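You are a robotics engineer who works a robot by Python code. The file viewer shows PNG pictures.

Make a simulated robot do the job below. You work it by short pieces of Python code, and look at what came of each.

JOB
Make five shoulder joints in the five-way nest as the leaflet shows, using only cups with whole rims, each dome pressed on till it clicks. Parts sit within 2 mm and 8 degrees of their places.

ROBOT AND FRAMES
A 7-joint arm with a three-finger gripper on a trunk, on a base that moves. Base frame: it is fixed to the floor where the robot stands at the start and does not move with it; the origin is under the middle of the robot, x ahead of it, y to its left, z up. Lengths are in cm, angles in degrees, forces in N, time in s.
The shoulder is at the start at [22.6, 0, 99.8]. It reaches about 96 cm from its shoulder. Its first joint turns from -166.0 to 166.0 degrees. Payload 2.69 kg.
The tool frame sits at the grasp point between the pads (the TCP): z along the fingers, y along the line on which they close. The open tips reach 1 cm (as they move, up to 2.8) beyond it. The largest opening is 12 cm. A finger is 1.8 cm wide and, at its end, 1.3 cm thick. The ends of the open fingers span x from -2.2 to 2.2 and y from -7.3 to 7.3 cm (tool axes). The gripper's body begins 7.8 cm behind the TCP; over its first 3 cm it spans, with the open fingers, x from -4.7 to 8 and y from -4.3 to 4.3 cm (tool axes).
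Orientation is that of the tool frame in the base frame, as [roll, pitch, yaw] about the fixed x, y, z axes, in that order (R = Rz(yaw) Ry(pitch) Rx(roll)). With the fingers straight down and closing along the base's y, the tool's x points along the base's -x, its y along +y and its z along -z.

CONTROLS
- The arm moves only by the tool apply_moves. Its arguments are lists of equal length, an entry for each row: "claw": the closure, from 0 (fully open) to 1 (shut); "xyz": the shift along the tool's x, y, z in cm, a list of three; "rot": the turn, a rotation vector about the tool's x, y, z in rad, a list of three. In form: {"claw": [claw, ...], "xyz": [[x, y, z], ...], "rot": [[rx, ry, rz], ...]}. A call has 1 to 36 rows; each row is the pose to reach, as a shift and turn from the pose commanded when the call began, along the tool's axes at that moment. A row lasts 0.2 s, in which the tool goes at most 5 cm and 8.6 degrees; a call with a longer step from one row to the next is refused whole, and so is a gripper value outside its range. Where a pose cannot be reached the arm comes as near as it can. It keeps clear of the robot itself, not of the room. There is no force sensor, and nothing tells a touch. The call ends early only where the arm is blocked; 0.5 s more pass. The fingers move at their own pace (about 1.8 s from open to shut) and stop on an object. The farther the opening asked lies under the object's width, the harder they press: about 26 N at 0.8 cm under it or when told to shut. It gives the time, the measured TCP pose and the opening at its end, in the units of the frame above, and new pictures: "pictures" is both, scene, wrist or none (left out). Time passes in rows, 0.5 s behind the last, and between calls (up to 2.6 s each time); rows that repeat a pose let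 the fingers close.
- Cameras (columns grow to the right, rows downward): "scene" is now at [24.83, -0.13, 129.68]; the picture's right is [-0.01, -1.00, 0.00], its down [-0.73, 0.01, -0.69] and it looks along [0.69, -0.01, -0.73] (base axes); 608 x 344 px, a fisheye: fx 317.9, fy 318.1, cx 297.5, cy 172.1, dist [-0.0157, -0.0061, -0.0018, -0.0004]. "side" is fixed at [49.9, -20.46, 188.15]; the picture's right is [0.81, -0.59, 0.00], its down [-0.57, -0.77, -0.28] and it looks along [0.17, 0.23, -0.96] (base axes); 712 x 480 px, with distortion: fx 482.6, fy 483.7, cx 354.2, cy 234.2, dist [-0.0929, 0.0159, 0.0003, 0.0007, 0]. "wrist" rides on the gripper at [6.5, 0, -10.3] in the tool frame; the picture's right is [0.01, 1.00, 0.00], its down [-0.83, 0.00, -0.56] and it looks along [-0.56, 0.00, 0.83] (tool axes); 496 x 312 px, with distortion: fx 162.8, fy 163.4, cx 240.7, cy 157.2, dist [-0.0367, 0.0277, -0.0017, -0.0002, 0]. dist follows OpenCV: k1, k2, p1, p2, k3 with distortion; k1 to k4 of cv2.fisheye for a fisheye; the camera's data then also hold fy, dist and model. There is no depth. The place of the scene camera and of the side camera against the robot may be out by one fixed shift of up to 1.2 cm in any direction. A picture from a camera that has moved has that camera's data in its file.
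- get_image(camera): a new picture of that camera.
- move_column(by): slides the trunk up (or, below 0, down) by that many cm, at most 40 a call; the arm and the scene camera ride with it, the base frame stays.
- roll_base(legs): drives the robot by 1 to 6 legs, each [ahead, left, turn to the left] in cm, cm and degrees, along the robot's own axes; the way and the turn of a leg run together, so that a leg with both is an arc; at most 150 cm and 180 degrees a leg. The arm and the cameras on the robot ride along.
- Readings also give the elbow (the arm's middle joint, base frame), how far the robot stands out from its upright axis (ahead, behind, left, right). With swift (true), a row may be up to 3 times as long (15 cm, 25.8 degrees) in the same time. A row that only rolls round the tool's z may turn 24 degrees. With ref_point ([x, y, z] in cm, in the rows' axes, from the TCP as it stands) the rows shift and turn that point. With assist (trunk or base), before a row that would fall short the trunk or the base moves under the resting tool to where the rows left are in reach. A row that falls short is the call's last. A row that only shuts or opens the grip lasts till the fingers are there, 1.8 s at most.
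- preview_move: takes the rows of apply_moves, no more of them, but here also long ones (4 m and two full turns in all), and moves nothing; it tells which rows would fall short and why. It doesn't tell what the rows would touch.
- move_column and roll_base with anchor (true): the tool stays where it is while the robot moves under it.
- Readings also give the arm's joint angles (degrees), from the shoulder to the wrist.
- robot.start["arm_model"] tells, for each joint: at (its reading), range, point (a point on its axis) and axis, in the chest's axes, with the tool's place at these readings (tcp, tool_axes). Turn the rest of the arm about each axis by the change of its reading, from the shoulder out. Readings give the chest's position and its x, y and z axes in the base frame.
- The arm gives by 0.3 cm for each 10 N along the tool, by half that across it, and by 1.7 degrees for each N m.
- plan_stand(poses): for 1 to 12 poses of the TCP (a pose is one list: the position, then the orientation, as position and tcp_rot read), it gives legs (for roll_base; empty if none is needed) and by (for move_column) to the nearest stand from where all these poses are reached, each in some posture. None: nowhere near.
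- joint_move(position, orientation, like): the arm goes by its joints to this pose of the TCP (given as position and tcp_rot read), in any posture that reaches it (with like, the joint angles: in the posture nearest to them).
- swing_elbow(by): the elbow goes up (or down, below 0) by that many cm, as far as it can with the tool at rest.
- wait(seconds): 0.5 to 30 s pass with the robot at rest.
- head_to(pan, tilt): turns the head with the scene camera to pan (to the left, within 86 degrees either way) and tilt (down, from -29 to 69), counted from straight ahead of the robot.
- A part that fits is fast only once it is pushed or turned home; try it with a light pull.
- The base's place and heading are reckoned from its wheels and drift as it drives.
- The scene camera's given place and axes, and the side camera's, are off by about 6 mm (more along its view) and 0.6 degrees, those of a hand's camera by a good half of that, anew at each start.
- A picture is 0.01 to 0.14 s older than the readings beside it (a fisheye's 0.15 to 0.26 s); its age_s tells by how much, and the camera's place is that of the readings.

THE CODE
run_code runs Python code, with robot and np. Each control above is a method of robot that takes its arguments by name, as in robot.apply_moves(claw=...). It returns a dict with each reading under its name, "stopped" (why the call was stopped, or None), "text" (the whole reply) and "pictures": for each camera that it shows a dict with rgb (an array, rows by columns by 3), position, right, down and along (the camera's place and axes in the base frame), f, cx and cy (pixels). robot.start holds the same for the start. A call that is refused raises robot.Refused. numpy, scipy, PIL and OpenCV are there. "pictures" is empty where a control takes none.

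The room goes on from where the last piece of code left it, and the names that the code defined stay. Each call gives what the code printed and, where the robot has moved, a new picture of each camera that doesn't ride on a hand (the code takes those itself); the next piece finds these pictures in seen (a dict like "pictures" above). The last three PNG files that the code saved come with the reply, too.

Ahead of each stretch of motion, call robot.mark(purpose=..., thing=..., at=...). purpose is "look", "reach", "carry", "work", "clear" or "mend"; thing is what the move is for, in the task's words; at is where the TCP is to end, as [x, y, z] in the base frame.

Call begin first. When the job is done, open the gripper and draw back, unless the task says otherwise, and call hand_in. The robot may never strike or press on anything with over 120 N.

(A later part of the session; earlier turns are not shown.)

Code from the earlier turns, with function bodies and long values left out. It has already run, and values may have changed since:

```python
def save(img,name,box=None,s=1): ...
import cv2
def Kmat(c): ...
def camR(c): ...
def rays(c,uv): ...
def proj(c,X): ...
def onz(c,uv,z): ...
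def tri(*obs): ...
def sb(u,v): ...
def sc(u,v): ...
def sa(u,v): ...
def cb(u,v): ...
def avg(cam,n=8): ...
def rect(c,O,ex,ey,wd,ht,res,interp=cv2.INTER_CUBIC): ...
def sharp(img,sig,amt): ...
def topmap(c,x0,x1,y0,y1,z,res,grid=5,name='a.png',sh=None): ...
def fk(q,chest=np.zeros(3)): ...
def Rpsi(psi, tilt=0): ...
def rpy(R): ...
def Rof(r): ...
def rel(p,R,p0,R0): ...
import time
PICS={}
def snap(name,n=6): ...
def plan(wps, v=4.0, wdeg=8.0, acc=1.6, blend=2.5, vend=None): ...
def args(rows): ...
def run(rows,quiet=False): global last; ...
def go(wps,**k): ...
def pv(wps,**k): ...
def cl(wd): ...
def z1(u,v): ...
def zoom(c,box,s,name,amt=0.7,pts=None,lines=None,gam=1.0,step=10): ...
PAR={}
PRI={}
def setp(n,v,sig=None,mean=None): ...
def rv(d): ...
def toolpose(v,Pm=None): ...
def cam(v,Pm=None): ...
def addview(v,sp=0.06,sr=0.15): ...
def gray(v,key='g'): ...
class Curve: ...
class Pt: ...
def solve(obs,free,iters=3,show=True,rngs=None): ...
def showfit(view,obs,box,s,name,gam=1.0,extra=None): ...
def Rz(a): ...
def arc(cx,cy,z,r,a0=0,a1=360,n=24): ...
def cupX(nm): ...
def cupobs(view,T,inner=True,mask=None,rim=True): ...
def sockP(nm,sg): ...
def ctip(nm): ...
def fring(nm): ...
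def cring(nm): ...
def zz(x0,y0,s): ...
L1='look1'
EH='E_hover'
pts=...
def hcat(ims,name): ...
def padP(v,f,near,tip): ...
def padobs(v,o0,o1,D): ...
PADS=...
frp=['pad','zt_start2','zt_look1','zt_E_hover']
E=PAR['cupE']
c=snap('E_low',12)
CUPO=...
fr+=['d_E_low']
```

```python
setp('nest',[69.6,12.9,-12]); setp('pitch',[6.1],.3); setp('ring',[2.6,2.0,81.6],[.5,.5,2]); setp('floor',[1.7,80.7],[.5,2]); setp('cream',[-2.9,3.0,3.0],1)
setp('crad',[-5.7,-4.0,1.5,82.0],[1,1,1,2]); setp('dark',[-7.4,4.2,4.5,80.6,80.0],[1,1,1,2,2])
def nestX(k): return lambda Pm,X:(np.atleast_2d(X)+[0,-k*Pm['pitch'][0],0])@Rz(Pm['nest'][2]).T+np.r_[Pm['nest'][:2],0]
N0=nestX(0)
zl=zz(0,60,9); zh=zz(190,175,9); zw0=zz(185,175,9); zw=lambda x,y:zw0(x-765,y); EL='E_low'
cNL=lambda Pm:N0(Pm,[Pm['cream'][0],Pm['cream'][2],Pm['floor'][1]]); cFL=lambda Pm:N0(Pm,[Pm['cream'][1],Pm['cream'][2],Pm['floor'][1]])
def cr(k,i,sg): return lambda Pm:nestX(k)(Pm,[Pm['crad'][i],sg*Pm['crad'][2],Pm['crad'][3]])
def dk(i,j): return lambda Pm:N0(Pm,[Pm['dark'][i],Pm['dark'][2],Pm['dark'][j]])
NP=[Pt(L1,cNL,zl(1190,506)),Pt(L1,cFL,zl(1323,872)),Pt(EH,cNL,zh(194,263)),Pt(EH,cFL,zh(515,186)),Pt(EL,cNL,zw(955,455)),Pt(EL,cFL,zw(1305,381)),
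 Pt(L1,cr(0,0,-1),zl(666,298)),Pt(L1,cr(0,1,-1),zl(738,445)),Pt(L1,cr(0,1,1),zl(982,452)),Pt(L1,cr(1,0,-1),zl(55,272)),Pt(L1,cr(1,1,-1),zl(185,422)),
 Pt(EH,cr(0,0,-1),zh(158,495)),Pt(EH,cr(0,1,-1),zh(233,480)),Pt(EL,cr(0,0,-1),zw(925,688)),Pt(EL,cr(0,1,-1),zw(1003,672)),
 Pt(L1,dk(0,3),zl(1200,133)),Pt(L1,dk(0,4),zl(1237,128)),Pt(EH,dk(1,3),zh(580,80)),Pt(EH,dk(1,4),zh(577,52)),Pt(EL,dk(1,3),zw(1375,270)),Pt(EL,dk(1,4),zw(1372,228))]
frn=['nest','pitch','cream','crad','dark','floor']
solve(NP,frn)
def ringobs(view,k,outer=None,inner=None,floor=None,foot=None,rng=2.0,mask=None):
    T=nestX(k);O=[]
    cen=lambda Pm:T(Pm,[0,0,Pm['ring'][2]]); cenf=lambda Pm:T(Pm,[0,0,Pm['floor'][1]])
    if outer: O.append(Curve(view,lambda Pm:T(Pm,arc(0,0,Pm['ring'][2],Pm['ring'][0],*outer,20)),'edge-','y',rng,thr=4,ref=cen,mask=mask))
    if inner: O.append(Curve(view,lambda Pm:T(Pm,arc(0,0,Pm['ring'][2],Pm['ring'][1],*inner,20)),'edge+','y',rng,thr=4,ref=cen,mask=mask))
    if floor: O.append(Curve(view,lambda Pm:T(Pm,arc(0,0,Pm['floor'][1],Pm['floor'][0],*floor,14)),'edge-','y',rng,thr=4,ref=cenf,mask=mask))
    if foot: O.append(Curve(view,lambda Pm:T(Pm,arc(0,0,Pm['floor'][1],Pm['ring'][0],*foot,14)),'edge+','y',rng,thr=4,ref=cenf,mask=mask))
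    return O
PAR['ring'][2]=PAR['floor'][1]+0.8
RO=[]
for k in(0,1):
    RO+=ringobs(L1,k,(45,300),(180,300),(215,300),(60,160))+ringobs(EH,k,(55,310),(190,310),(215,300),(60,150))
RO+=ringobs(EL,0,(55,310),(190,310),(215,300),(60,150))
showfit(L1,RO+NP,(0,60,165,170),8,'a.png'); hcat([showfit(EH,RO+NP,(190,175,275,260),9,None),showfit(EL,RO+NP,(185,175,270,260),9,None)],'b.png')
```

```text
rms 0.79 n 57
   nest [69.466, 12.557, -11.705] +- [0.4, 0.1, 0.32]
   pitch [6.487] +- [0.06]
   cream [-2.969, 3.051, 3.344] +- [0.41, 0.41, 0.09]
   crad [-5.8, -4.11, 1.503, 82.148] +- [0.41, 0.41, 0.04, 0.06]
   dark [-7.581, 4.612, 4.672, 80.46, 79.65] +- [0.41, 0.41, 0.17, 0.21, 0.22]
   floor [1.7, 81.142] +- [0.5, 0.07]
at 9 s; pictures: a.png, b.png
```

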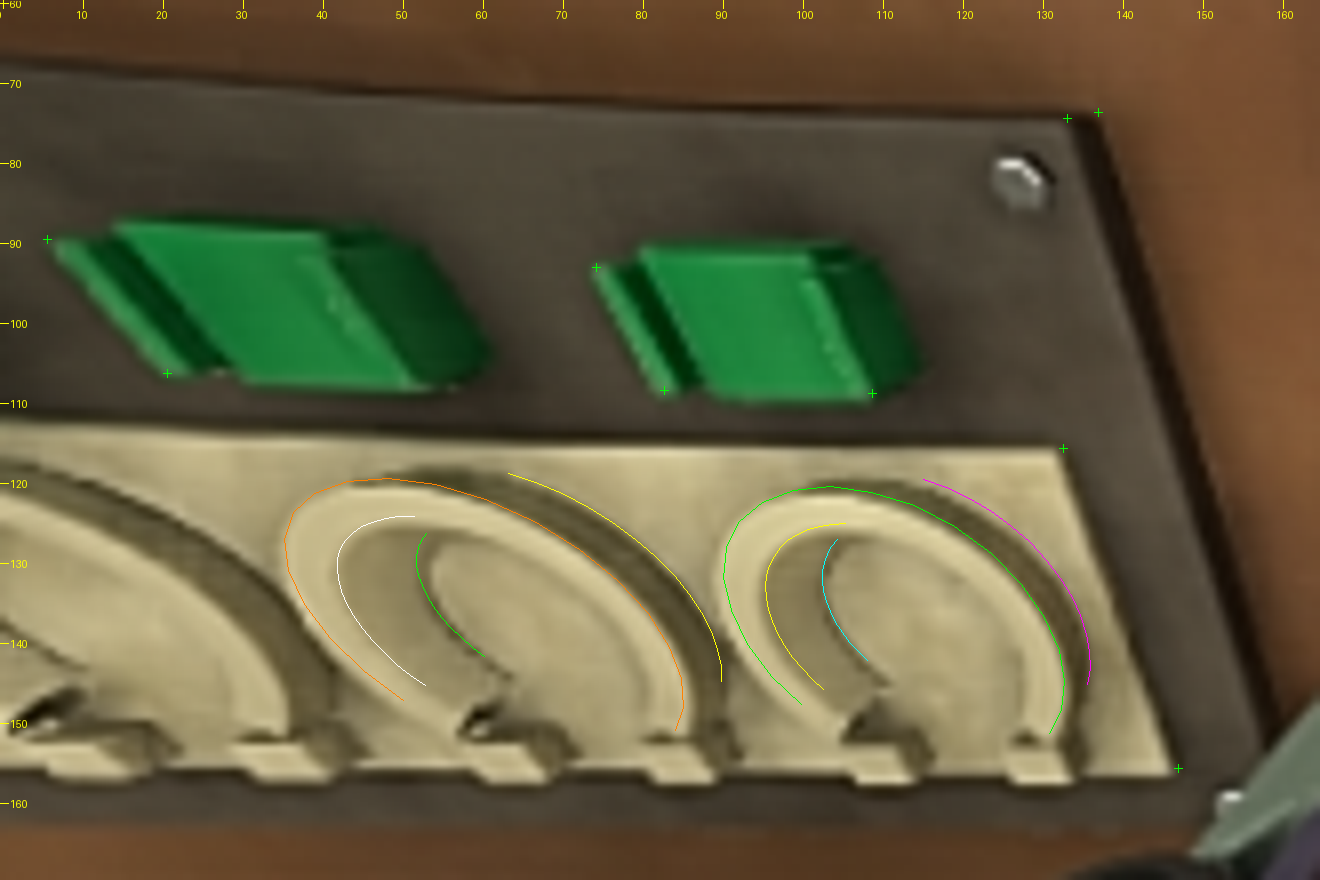

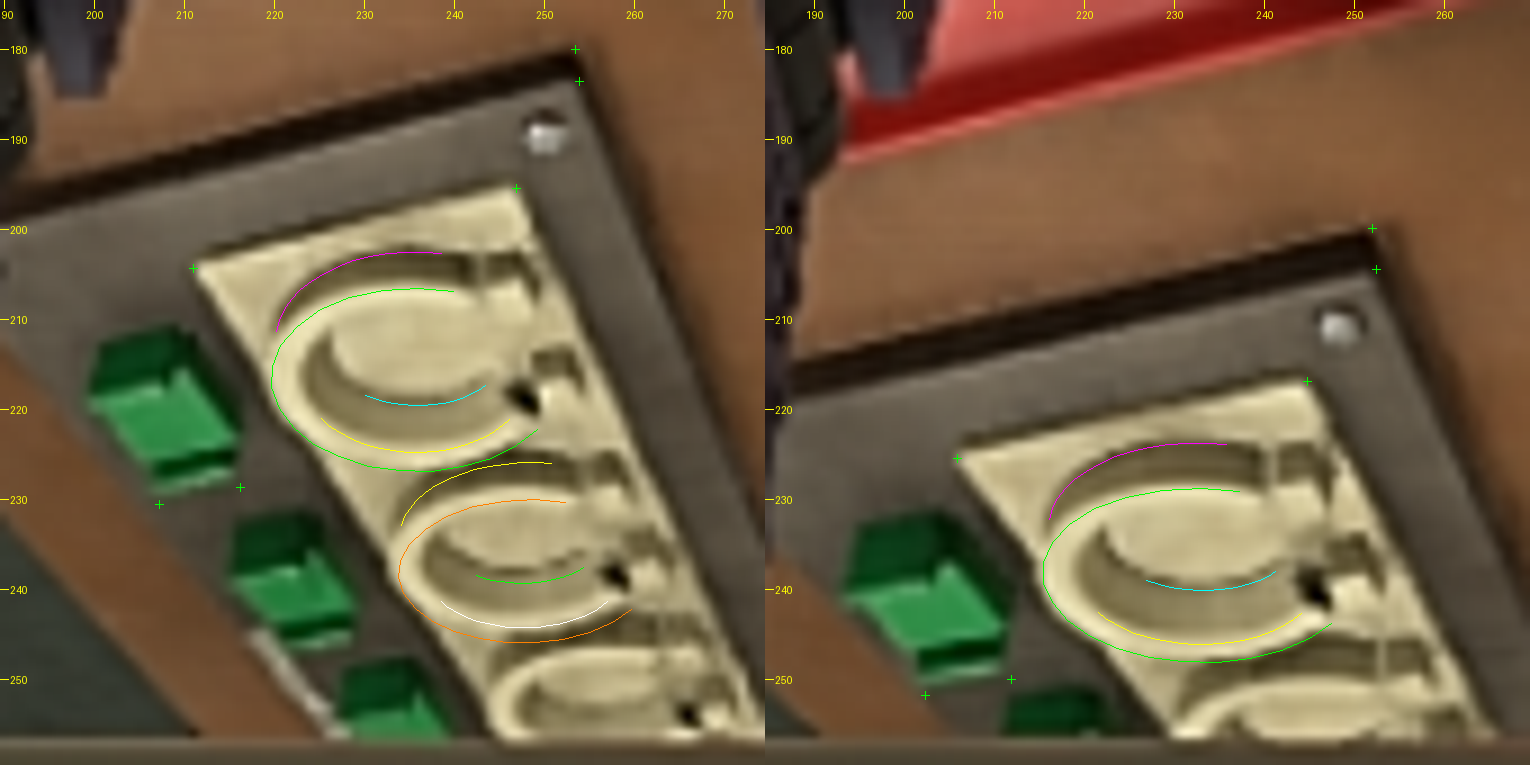

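```python
PAR['pitch'][0]=6.2
allfree=fr+frp+['rim','intr']+frn
solve(PADS+pts+CUPO+NP,allfree,iters=1,show=False)
solve(PADS+pts+CUPO+NP+RO,allfree+['ring'],iters=3)
showfit(L1,RO+NP,(0,60,165,170),8,'a.png'); hcat([showfit(EH,RO+NP,(190,175,275,260),9,None),showfit(EL,RO+NP,(185,175,270,260),9,None)],'b.png')
```

```text
rms 0.66 n 1481
   he [0.26, -0.274, 0.191, -0.133, 1.036, -0.24] +- [0.04, 0.03, 0.1, 0.09, 0.16, 0.11]
   d_look1 [-0.015, 0.009, -0.107, 0.083, -0.088, -0.152] +- [0.06, 0.04, 0.04, 0.1, 0.12, 0.1]
   d_E_hover [0.001, 0.037, 0.067, -0.076, 0.119, 0.216] +- [0.04, 0.04, 0.04, 0.1, 0.1, 0.09]
   zrim [81.962] +- [0.11]
   sock [-0.31, 1.213, 0.016, 0.248] +- [0.0, 0.01, 0.01, 0.0]
   cboss [0.179, -0.309, 0.349, 0.481] +- [0.01, 0.01, 0.01, 0.04]
   fboss [-1.065, -0.108, 0.267, 0.2] +- [0.01, 0.01, 0.01, 0.5]
   cupB [68.729, 37.219, -123.099] +- [0.05, 0.06, 0.29]
   cupC [73.199, 30.763, -21.433] +- [0.04, 0.04, 0.34]
   cupD [74.438, 35.75, -7.767] +- [0.04, 0.06, 0.31]
   cupE [79.183, 26.347, -121.479] +- [0.04, 0.04, 0.36]
   d_E_low [0.021, -0.03, 0.045, -0.068, 0.151, -0.065] +- [0.04, 0.04, 0.04, 0.09, 0.1, 0.09]
   pad [0.896, 1.313, 4.76, 0.185] +- [0.01, 0.01, 0.04, 0.03]
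   zt_start2 [0.986] +- [0.08]
   zt_look1 [2.079] +- [0.08]
   zt_E_hover [2.741] +- [0.08]
   rim [1.906] +- [0.01]
   intr [-0.44, -0.797, -1.49] +- [0.35, 0.3, 0.51]
   nest [69.52, 12.702, -12.126] +- [0.06, 0.1, 0.17]
   pitch [6.237] +- [0.04]
   cream [-3.002, 3.007, 3.292] +- [0.05, 0.05, 0.04]
   crad [-5.794, -4.145, 1.523, 82.26] +- [0.05, 0.04, 0.03, 0.12]
   dark [-7.66, 4.617, 4.797, 80.832, 80.035] +- [0.06, 0.06, 0.13, 0.19, 0.2]
   floor [1.502, 81.323] +- [0.02, 0.11]
   ring [2.635, 1.998, 82.111] +- [0.02, 0.02, 0.11]
at 9 s; pictures: a.png, b.png
```

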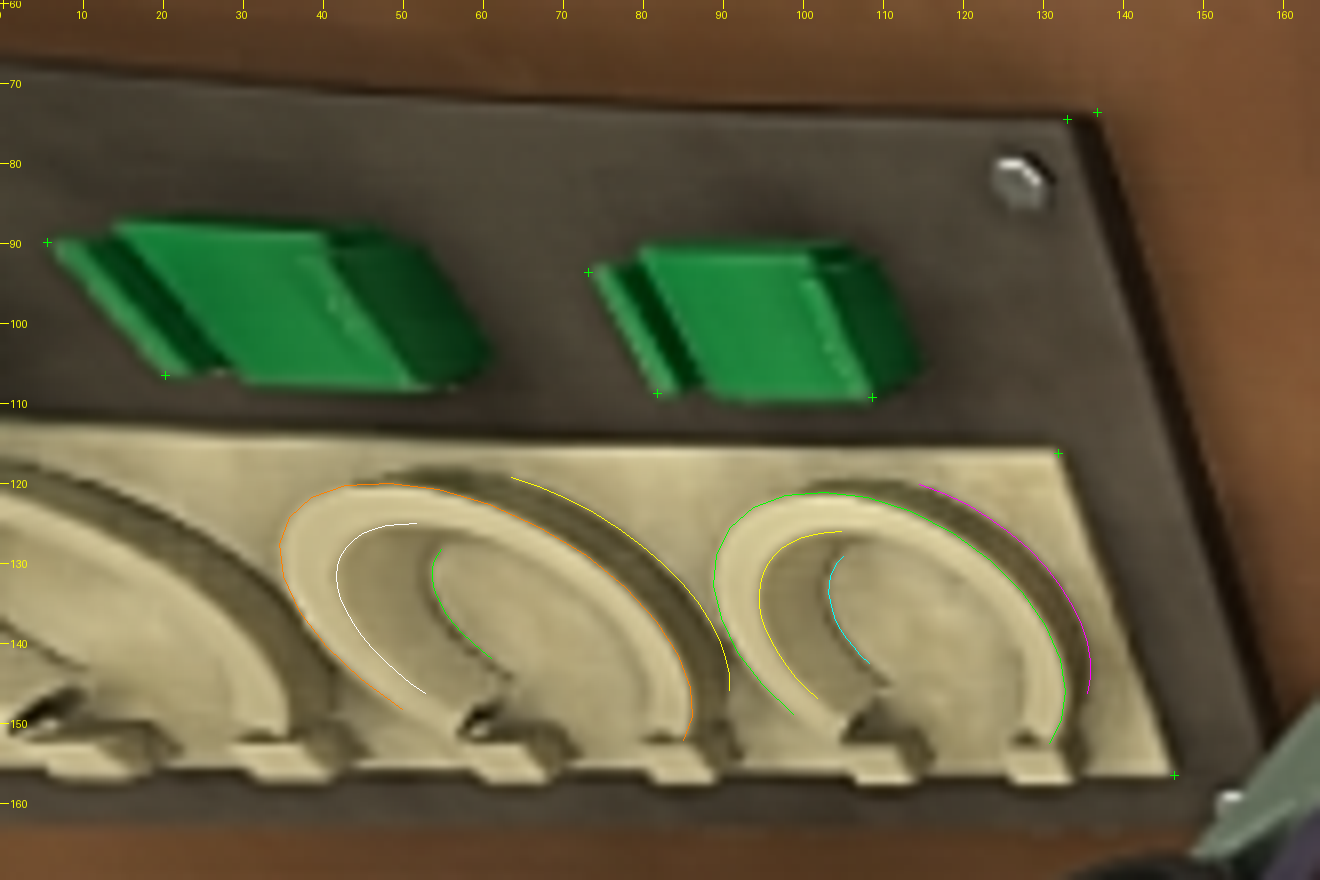

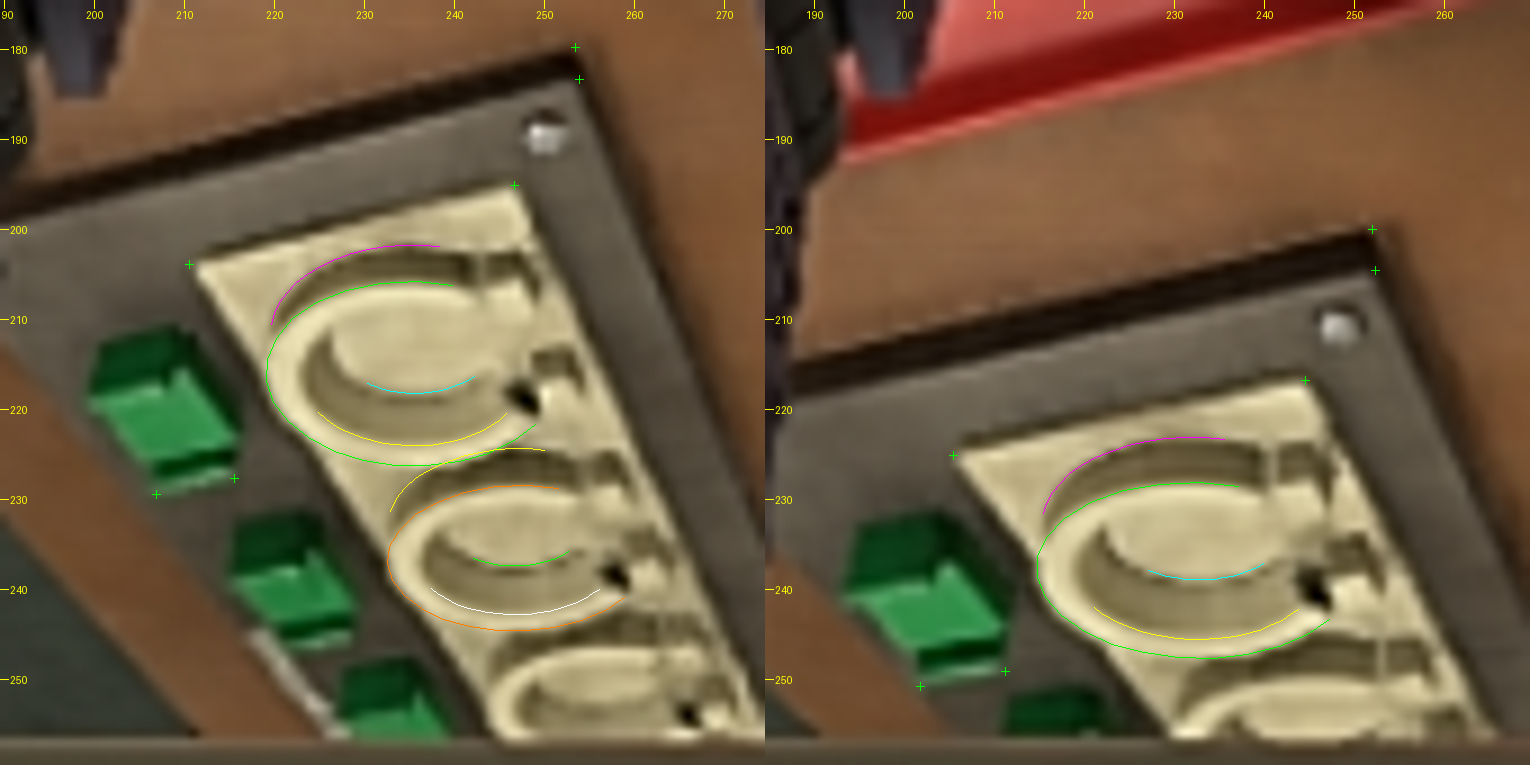

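```python
E=PAR['cupE'].copy()
RE=Rpsi(E[2]); pE=np.array([E[0],E[1],84.05])
rows=plan([(pE,RE,cl(5.2))],v=1.5,acc=0.6)+[(pE,RE,cl(3.3))]
run(rows)
c=snap('E_grip',12); addview('E_grip'); zoom(c,(170,90,310,190),10,'a.png')
```

```text
t 11.2 n 4 cmd [79.18 26.35 84.05] err [-0.12 -0.03  0.11] rerr [0.05 0.09 0.28] w 3.89 
  q [23.6, 105.1, -90.8, 100.7, -75.2, 86.5, 17.6] elbow [67.38, -7.87, 109.09] chest [24.19, 3.06, 99.72]
at 11 s; pictures: scene, side, a.png
```

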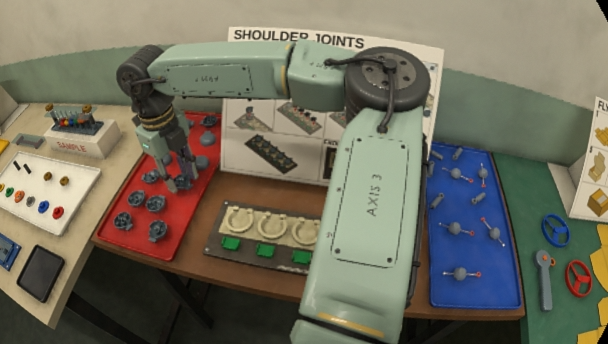

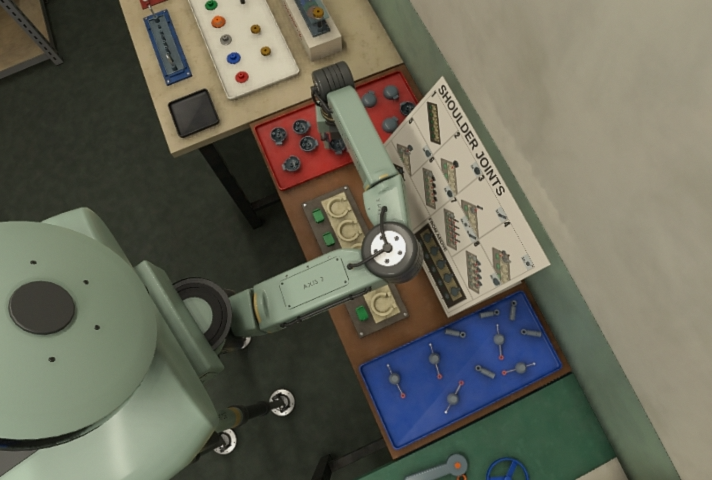

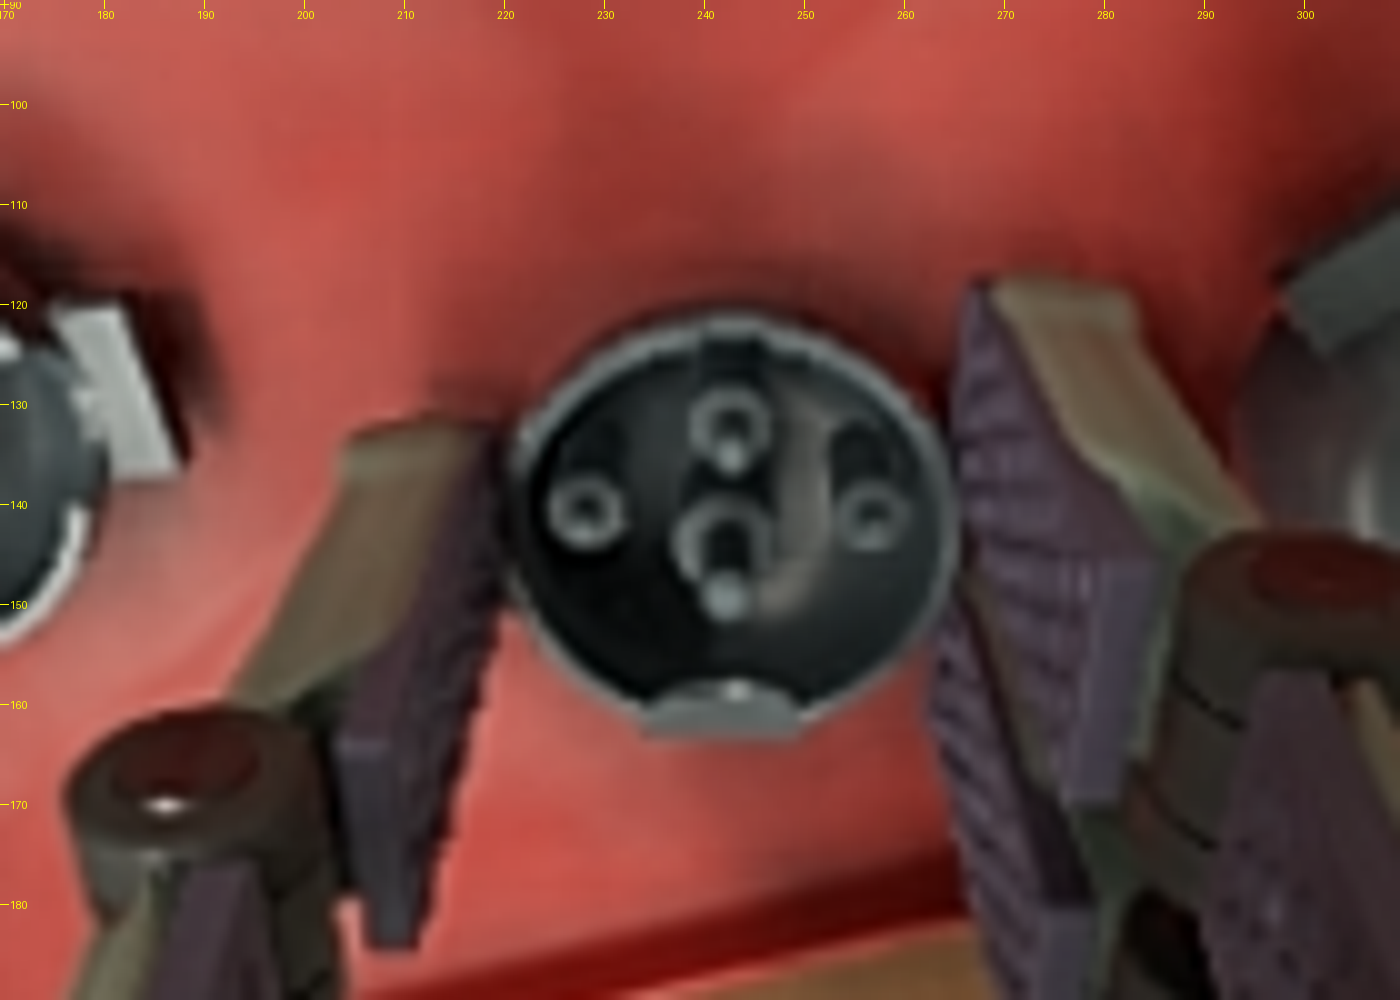

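```python
def handX(view,nm):
    # part frame in the hand: x along the tool's -x, z up, at [x,y,z,rx,ry,rz] from the TCP (upright axes)
    F=np.diag([-1.,1,-1])
    def T(Pm,X):
        p,R=toolpose(view,Pm); h=Pm[nm]; return (np.atleast_2d(X)@(Rz(h[5])@rv([h[3],h[4],0])).T+h[:3])@(R@F).T+p
    return T
setp('hE',[0,0,-2.1,0,0,0],[1,1,1,5,5,10])
O=cupobs('E_grip',handX('E_grip','hE')); solve(O,['hE'])
def pocket(k): return nestX(k)(PAR,[0,0,0])[0]
def carry(wps,**k):
    try: return go(wps,wdeg=14,**k)
    except robot.Refused as e:
        print('refused',e); return go(wps,wdeg=8,**k)
q=pocket(0); psiN=PAR['nest'][2]
robot.mark(purpose='carry',thing='cup to pocket 1',at=[float(q[0]),float(q[1]),85.0])
carry([([E[0],E[1],88.5],RE,cl(3.3)),([q[0],q[1],88.5],Rpsi(psiN),cl(3.3)),([q[0],q[1],87.0],Rpsi(psiN),cl(3.3))])
c=snap('P1_hover',12); addview('P1_hover'); save(c['rgb'],'a.png',None,3)
```

```text
rms 0.71 n 85
   hE [-0.004, 0.041, -2.231, 0.452, -0.753, -0.089] +- [0.02, 0.01, 0.05, 0.68, 0.93, 0.53]
refused row 4 steps farther than a row can; nothing moved
t 15.3 n 18 cmd [69.52 12.7  87.  ] err [-0.1   0.23  0.12] rerr [ 0.2  -0.04 -0.07] w 3.89 
  q [49.1, 98.2, -75.7, 127.3, -74.8, 96.1, -87.9] elbow [59.97, -21.69, 105.54] chest [24.07, 2.9, 99.71]
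at 15 s; pictures: scene, side, a.png
```

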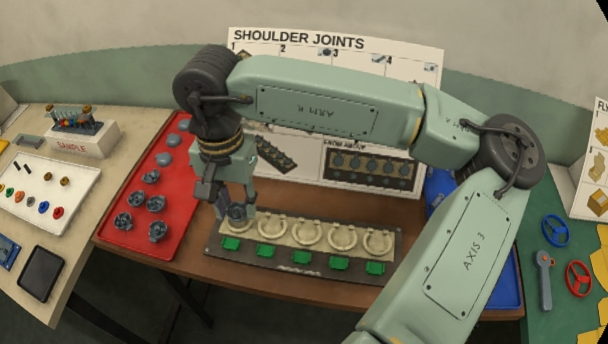

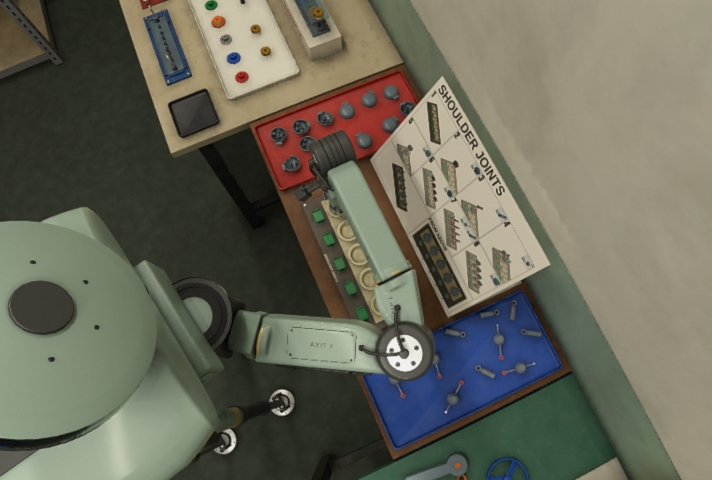

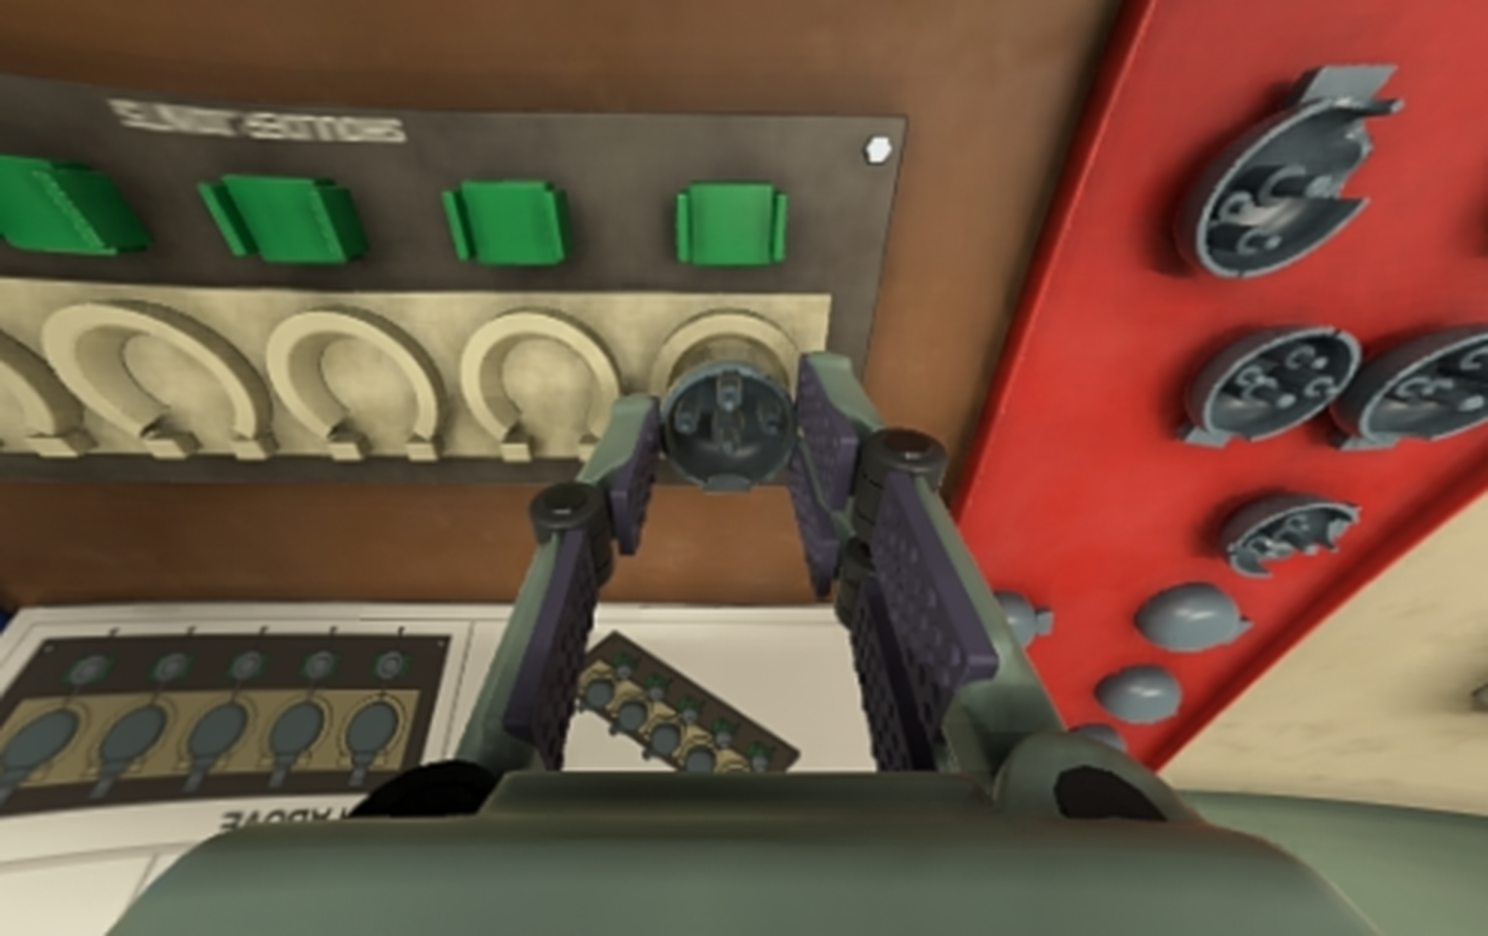

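```python
PH='P1_hover'
def seg(a,b,n=10): return np.linspace(np.array(a,float),np.array(b,float),n)
def nestlines(view,ks,mask=None,left=True,rng=2.0):
    O=[]; ins=lambda Pm:N0(Pm,[0,-3,Pm['floor'][1]])
    y0,y1=ks
    O.append(Curve(view,lambda Pm:N0(Pm,seg([Pm['cream'][0],y0,Pm['floor'][1]],[Pm['cream'][0],y1,Pm['floor'][1]],30)),'edge-','y',rng,thr=8,ref=ins,mask=mask))
    if left: O.append(Curve(view,lambda Pm:N0(Pm,seg([-2.6,Pm['cream'][2],Pm['floor'][1]],[-1.4,Pm['cream'][2],Pm['floor'][1]],6)),'edge-','y',rng,thr=8,ref=ins,mask=mask))
    return O
O1=ringobs(PH,0,(120,240),(130,230),rng=2.5)+ringobs(PH,1,(100,300),(100,300),(150,290),rng=2.5)+ringobs(PH,2,(45,310),(150,300),(190,300),(60,160),rng=2.5)+ringobs(PH,3,(45,310),(180,300),(200,300),(60,160),rng=2.5)+nestlines(PH,(3,-21),rng=2.5)
showfit(PH,O1,(0,30,310,170),5,'a.png')
zoom(PICS[PH],(130,30,310,110),8,'b.png')
```

```text
at 15 s; pictures: a.png, b.png
```

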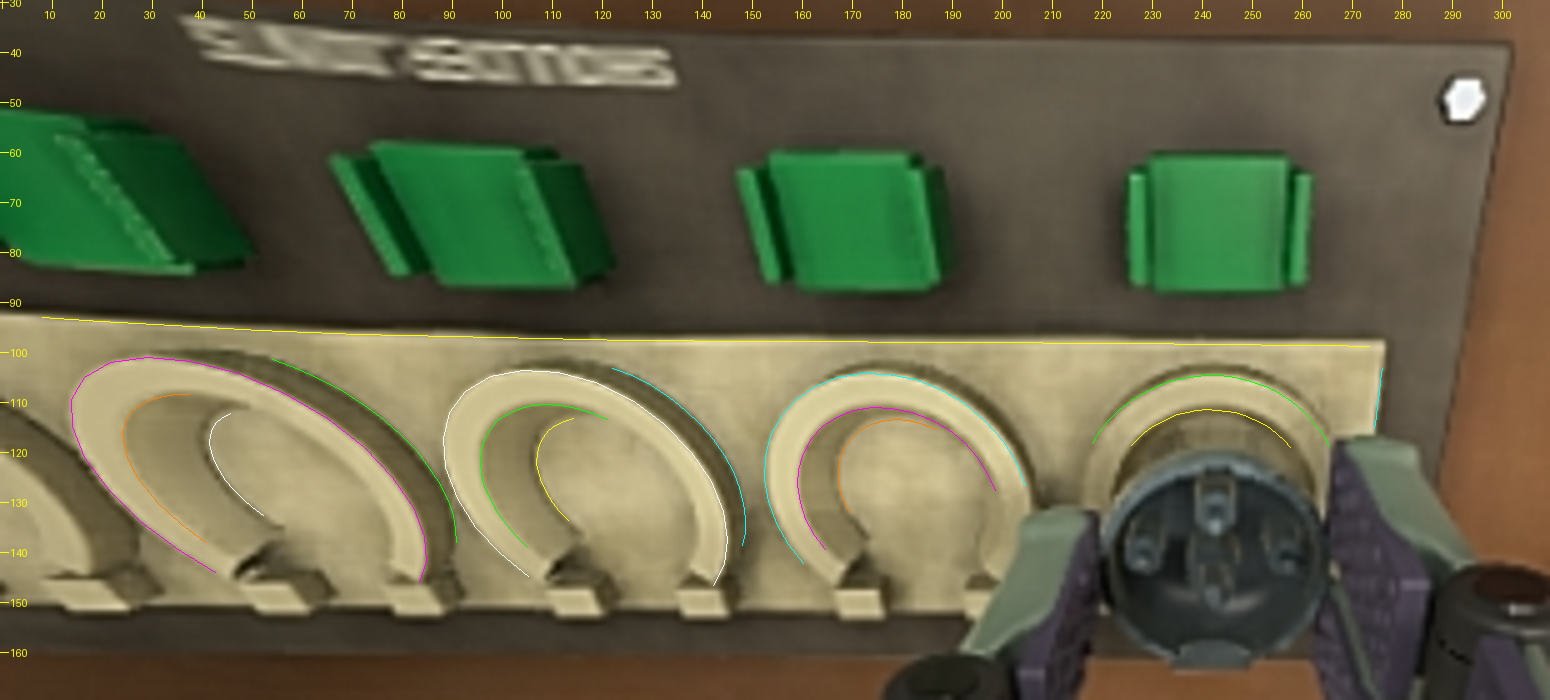

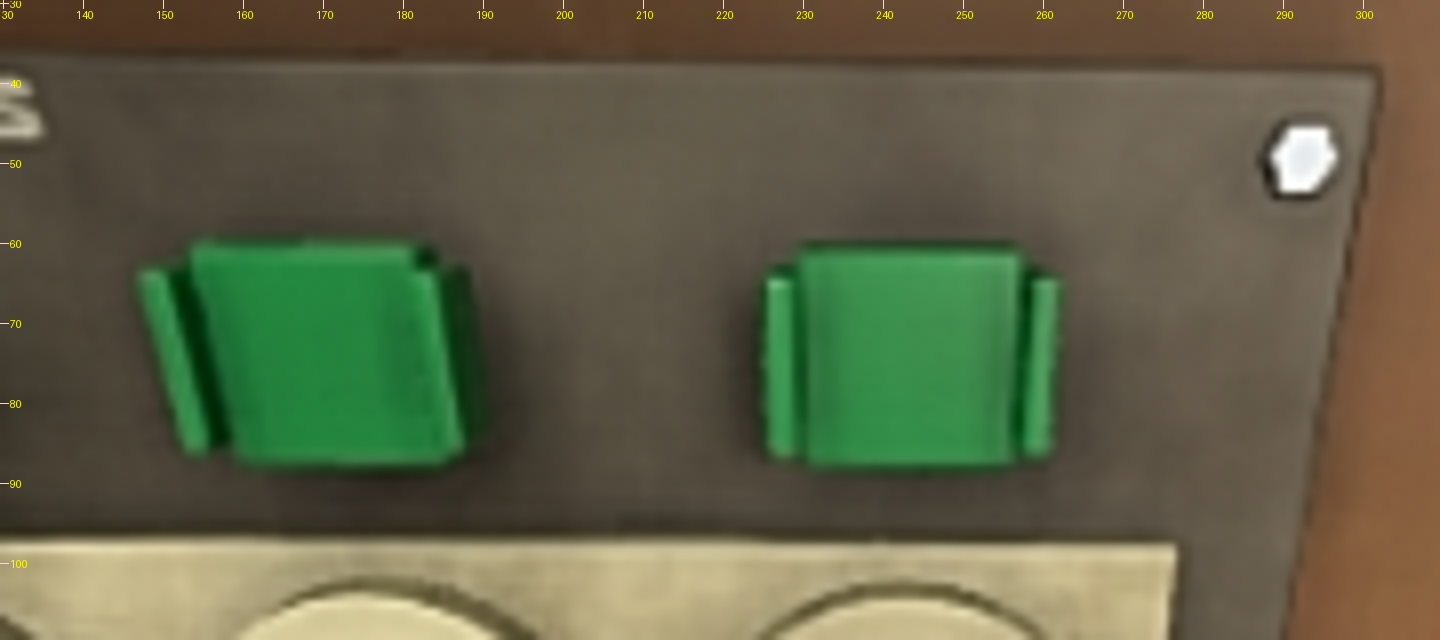

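```python
zp=zz(130,30,8)
NP+=[Pt(PH,cr(0,0,-1),zp(768,276)),Pt(PH,cr(0,1,-1),zp(769,459)),Pt(PH,cr(0,0,1),zp(1060,278)),Pt(PH,cr(0,1,1),zp(1050,459)),
 Pt(PH,cr(1,0,-1),zp(137,269)),Pt(PH,cr(1,1,-1),zp(187,456)),Pt(PH,cr(1,0,1),zp(437,268)),Pt(PH,cr(1,1,1),zp(466,455)),Pt(PH,cNL,zp(1177,543)),Pt(PH,dk(0,3),zp(1378,72))]
RO+=O1
for n in 'CD': CUPO+=cupobs(PH,cupX('cup'+n),inner=False)
for n in 'BCD': CUPO+=cupobs('E_grip',cupX('cup'+n))
allfree+=['ring','d_P1_hover','d_E_grip']
t0=time.time(); solve(PADS+pts+CUPO+NP+RO,allfree,iters=3); print(time.time()-t0)
O=cupobs(PH,handX(PH,'hE')); solve(O,['hE'])
showfit(PH,O1+O+NP,(130,50,310,170),8,'a.png'); showfit(PH,CUPO,(370,0,496,200),6,'b.png')
```

```text
rms 0.68 n 2047
   he [0.268, -0.266, 0.185, -0.087, 0.922, -0.188] +- [0.04, 0.03, 0.1, 0.07, 0.12, 0.1]
   d_look1 [-0.014, 0.03, -0.11, 0.116, -0.046, -0.196] +- [0.04, 0.04, 0.03, 0.09, 0.11, 0.07]
   d_E_hover [0.01, 0.067, 0.047, -0.11, 0.121, 0.165] +- [0.03, 0.03, 0.03, 0.08, 0.09, 0.07]
   zrim [81.935] +- [0.09]
   sock [-0.31, 1.211, 0.008, 0.252] +- [0.0, 0.0, 0.01, 0.0]
   cboss [0.181, -0.326, 0.344, 0.478] +- [0.01, 0.01, 0.0, 0.04]
   fboss [-1.063, -0.119, 0.271, 0.2] +- [0.01, 0.01, 0.0, 0.5]
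   cupB [68.757, 37.246, -123.117] +- [0.04, 0.05, 0.24]
   cupC [73.214, 30.783, -21.413] +- [0.03, 0.04, 0.28]
   cupD [74.456, 35.763, -8.002] +- [0.04, 0.05, 0.25]
   cupE [79.186, 26.36, -121.646] +- [0.03, 0.03, 0.35]
   d_E_low [0.023, -0.009, 0.024, -0.092, 0.115, -0.115] +- [0.03, 0.03, 0.03, 0.08, 0.08, 0.07]
   pad [0.896, 1.312, 4.758, 0.182] +- [0.01, 0.01, 0.03, 0.02]
   zt_start2 [0.987] +- [0.08]
   zt_look1 [2.078] +- [0.08]
   zt_E_hover [2.741] +- [0.08]
   rim [1.905] +- [0.01]
   intr [-0.259, -0.924, -1.211] +- [0.25, 0.22, 0.39]
   nest [69.508, 12.745, -12.124] +- [0.04, 0.05, 0.11]
   pitch [6.253] +- [0.02]
   cream [-3.029, 3.012, 3.227] +- [0.01, 0.05, 0.02]
   crad [-5.841, -4.137, 1.501, 82.248] +- [0.03, 0.02, 0.02, 0.1]
   dark [-7.635, 4.626, 4.782, 80.804, 80.007] +- [0.04, 0.04, 0.04, 0.11, 0.12]
   floor [1.529, 81.292] +- [0.01, 0.09]
   ring [2.623, 2.019, 82.084] +- [0.01, 0.01, 0.09]
   d_P1_hover [0.021, -0.031, -0.026, -0.036, -0.102, -0.064] +- [0.04, 0.05, 0.04, 0.08, 0.12, 0.07]
   d_E_grip [-0.025, -0.027, 0.078, 0.08, 0.016, 0.167] +- [0.03, 0.03, 0.03, 0.1, 0.1, 0.08]
50.52347540855408
rms 1.07 n 72
   hE [0.186, 0.048, -2.579, 2.098, -6.178, 1.904] +- [0.03, 0.01, 0.06, 0.95, 1.35, 0.66]
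at 15 s; pictures: a.png, b.png
```

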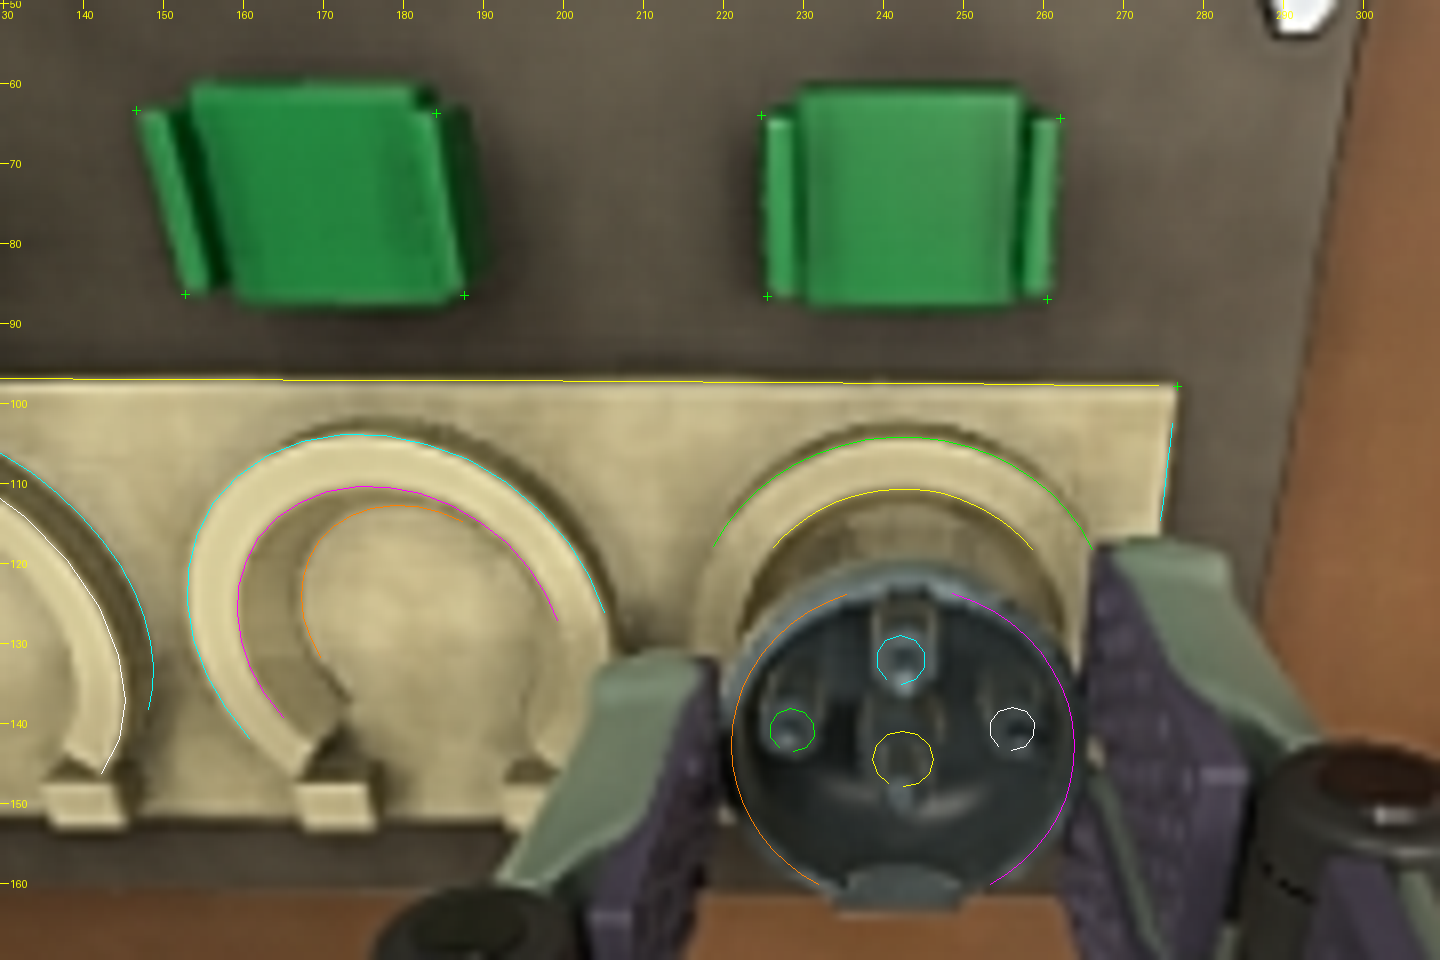

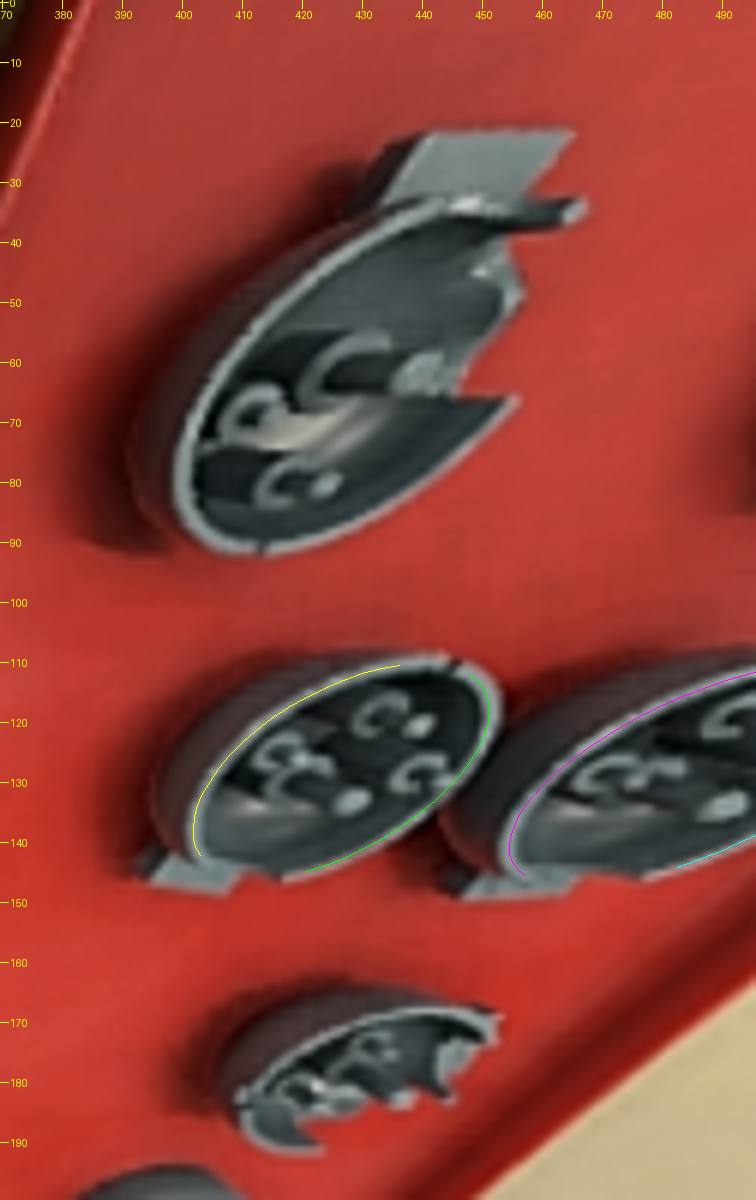

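```python
class Rec(dict):
    def __init__(s,d): super().__init__(d); s.used=set()
    def __getitem__(s,k): s.used.add(k); return super().__getitem__(k)
    def get(s,k,d=None): s.used.add(k); return super().get(k,d)
def solve(obs,free,iters=3,show=True,rngs=None):
    free=list(dict.fromkeys(free)); idx={};k=0
    for n in free: idx[n]=slice(k,k+len(PAR[n]));k+=len(PAR[n])
    N=k
    def unpack(x):
        Pm=dict(PAR)
        for n in free: Pm[n]=x[idx[n]]
        return Pm
    def RES(Pm,which):
        cs={};out=[]
        for i in which:
            o=obs[i]
            if o.view not in cs: cs[o.view]=cam(o.view,Pm)
            out.append(o.res(Pm,cs[o.view]))
        return out
    pm=np.zeros(N);pw=np.zeros(N)
    for n in free:
        if n in PRI: pm[idx[n]]=PRI[n][0];pw[idx[n]]=1/PRI[n][1]**2
    for it in range(iters):
        for o in obs: o.measure(rng=None if rngs is None else rngs[it])
        if it==0:
            dep={n:[] for n in free}
            for i,o in enumerate(obs):
                Pm=Rec(PAR); o.res(Pm,cam(o.view,Pm))
                for n in Pm.used:
                    if n in dep: dep[n].append(i)
        x=np.concatenate([PAR[n] for n in free]); R0_=RES(unpack(x),range(len(obs))); off=np.r_[0,np.cumsum([len(r) for r in R0_])]
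        J=np.zeros((off[-1],N))
        for n in free:
            for j in range(idx[n].start,idx[n].stop):
                x2=x.copy();x2[j]+=1e-4
                for i,r in zip(dep[n],RES(unpack(x2),dep[n])): J[off[i]:off[i+1],j]=(r-R0_[i])/1e-4
        r=np.concatenate(R0_); dx=np.zeros(N)
        for j in range(8):
            e=r+J@dx; wt=1/np.sqrt(1+e*e/2.25) if j<3 else 1/(1+e*e/6)
            Hs=J.T@(J*wt[:,None])+np.diag(pw+1e-6); dx=-np.linalg.solve(Hs,J.T@(wt*r)+pw*(x-pm))
        x=x+dx
        for n in free: PAR[n]=x[idx[n]].copy()
    sd=np.sqrt(np.diag(np.linalg.inv(Hs))); e=r+J@dx
    if show:
        print('rms',round(float(np.sqrt((e**2).mean())),2),'n',len(e))
        for n in (free if show is True else show): print('  ',n,np.round(PAR[n],3).tolist(),'+-',np.round(sd[idx[n]],2).tolist())
    return sd
_cR={}
def camR(c): 
    M=np.array([c['right'],c['down'],c['along']],float); return 1.5*M-0.5*M@M.T@M
def rv(d): return cv2.Rodrigues(np.radians(np.asarray(d,float)))[0]
pP=np.array([69.48,12.735,85.12]); RN=Rpsi(-12.1)
run(plan([(pP,RN,cl(3.3))],v=1.0,acc=0.5)+[(pP,RN,cl(3.3))])
c=snap('P1_down',10); addview('P1_down'); zoom(c,(170,70,310,190),9,'a.png',gam=.8)
```

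```text
t 16.4 n 5 cmd [69.48 12.73 85.12] err [-0.03  0.11 -0.08] rerr [-0.02 -0.1  -0.2 ] w 3.89 
  q [49.2, 97.0, -78.1, 128.3, -77.3, 94.8, -87.5] elbow [59.9, -21.7, 104.87] chest [24.07, 2.89, 99.71]
at 16 s; pictures: scene, side, a.png
```

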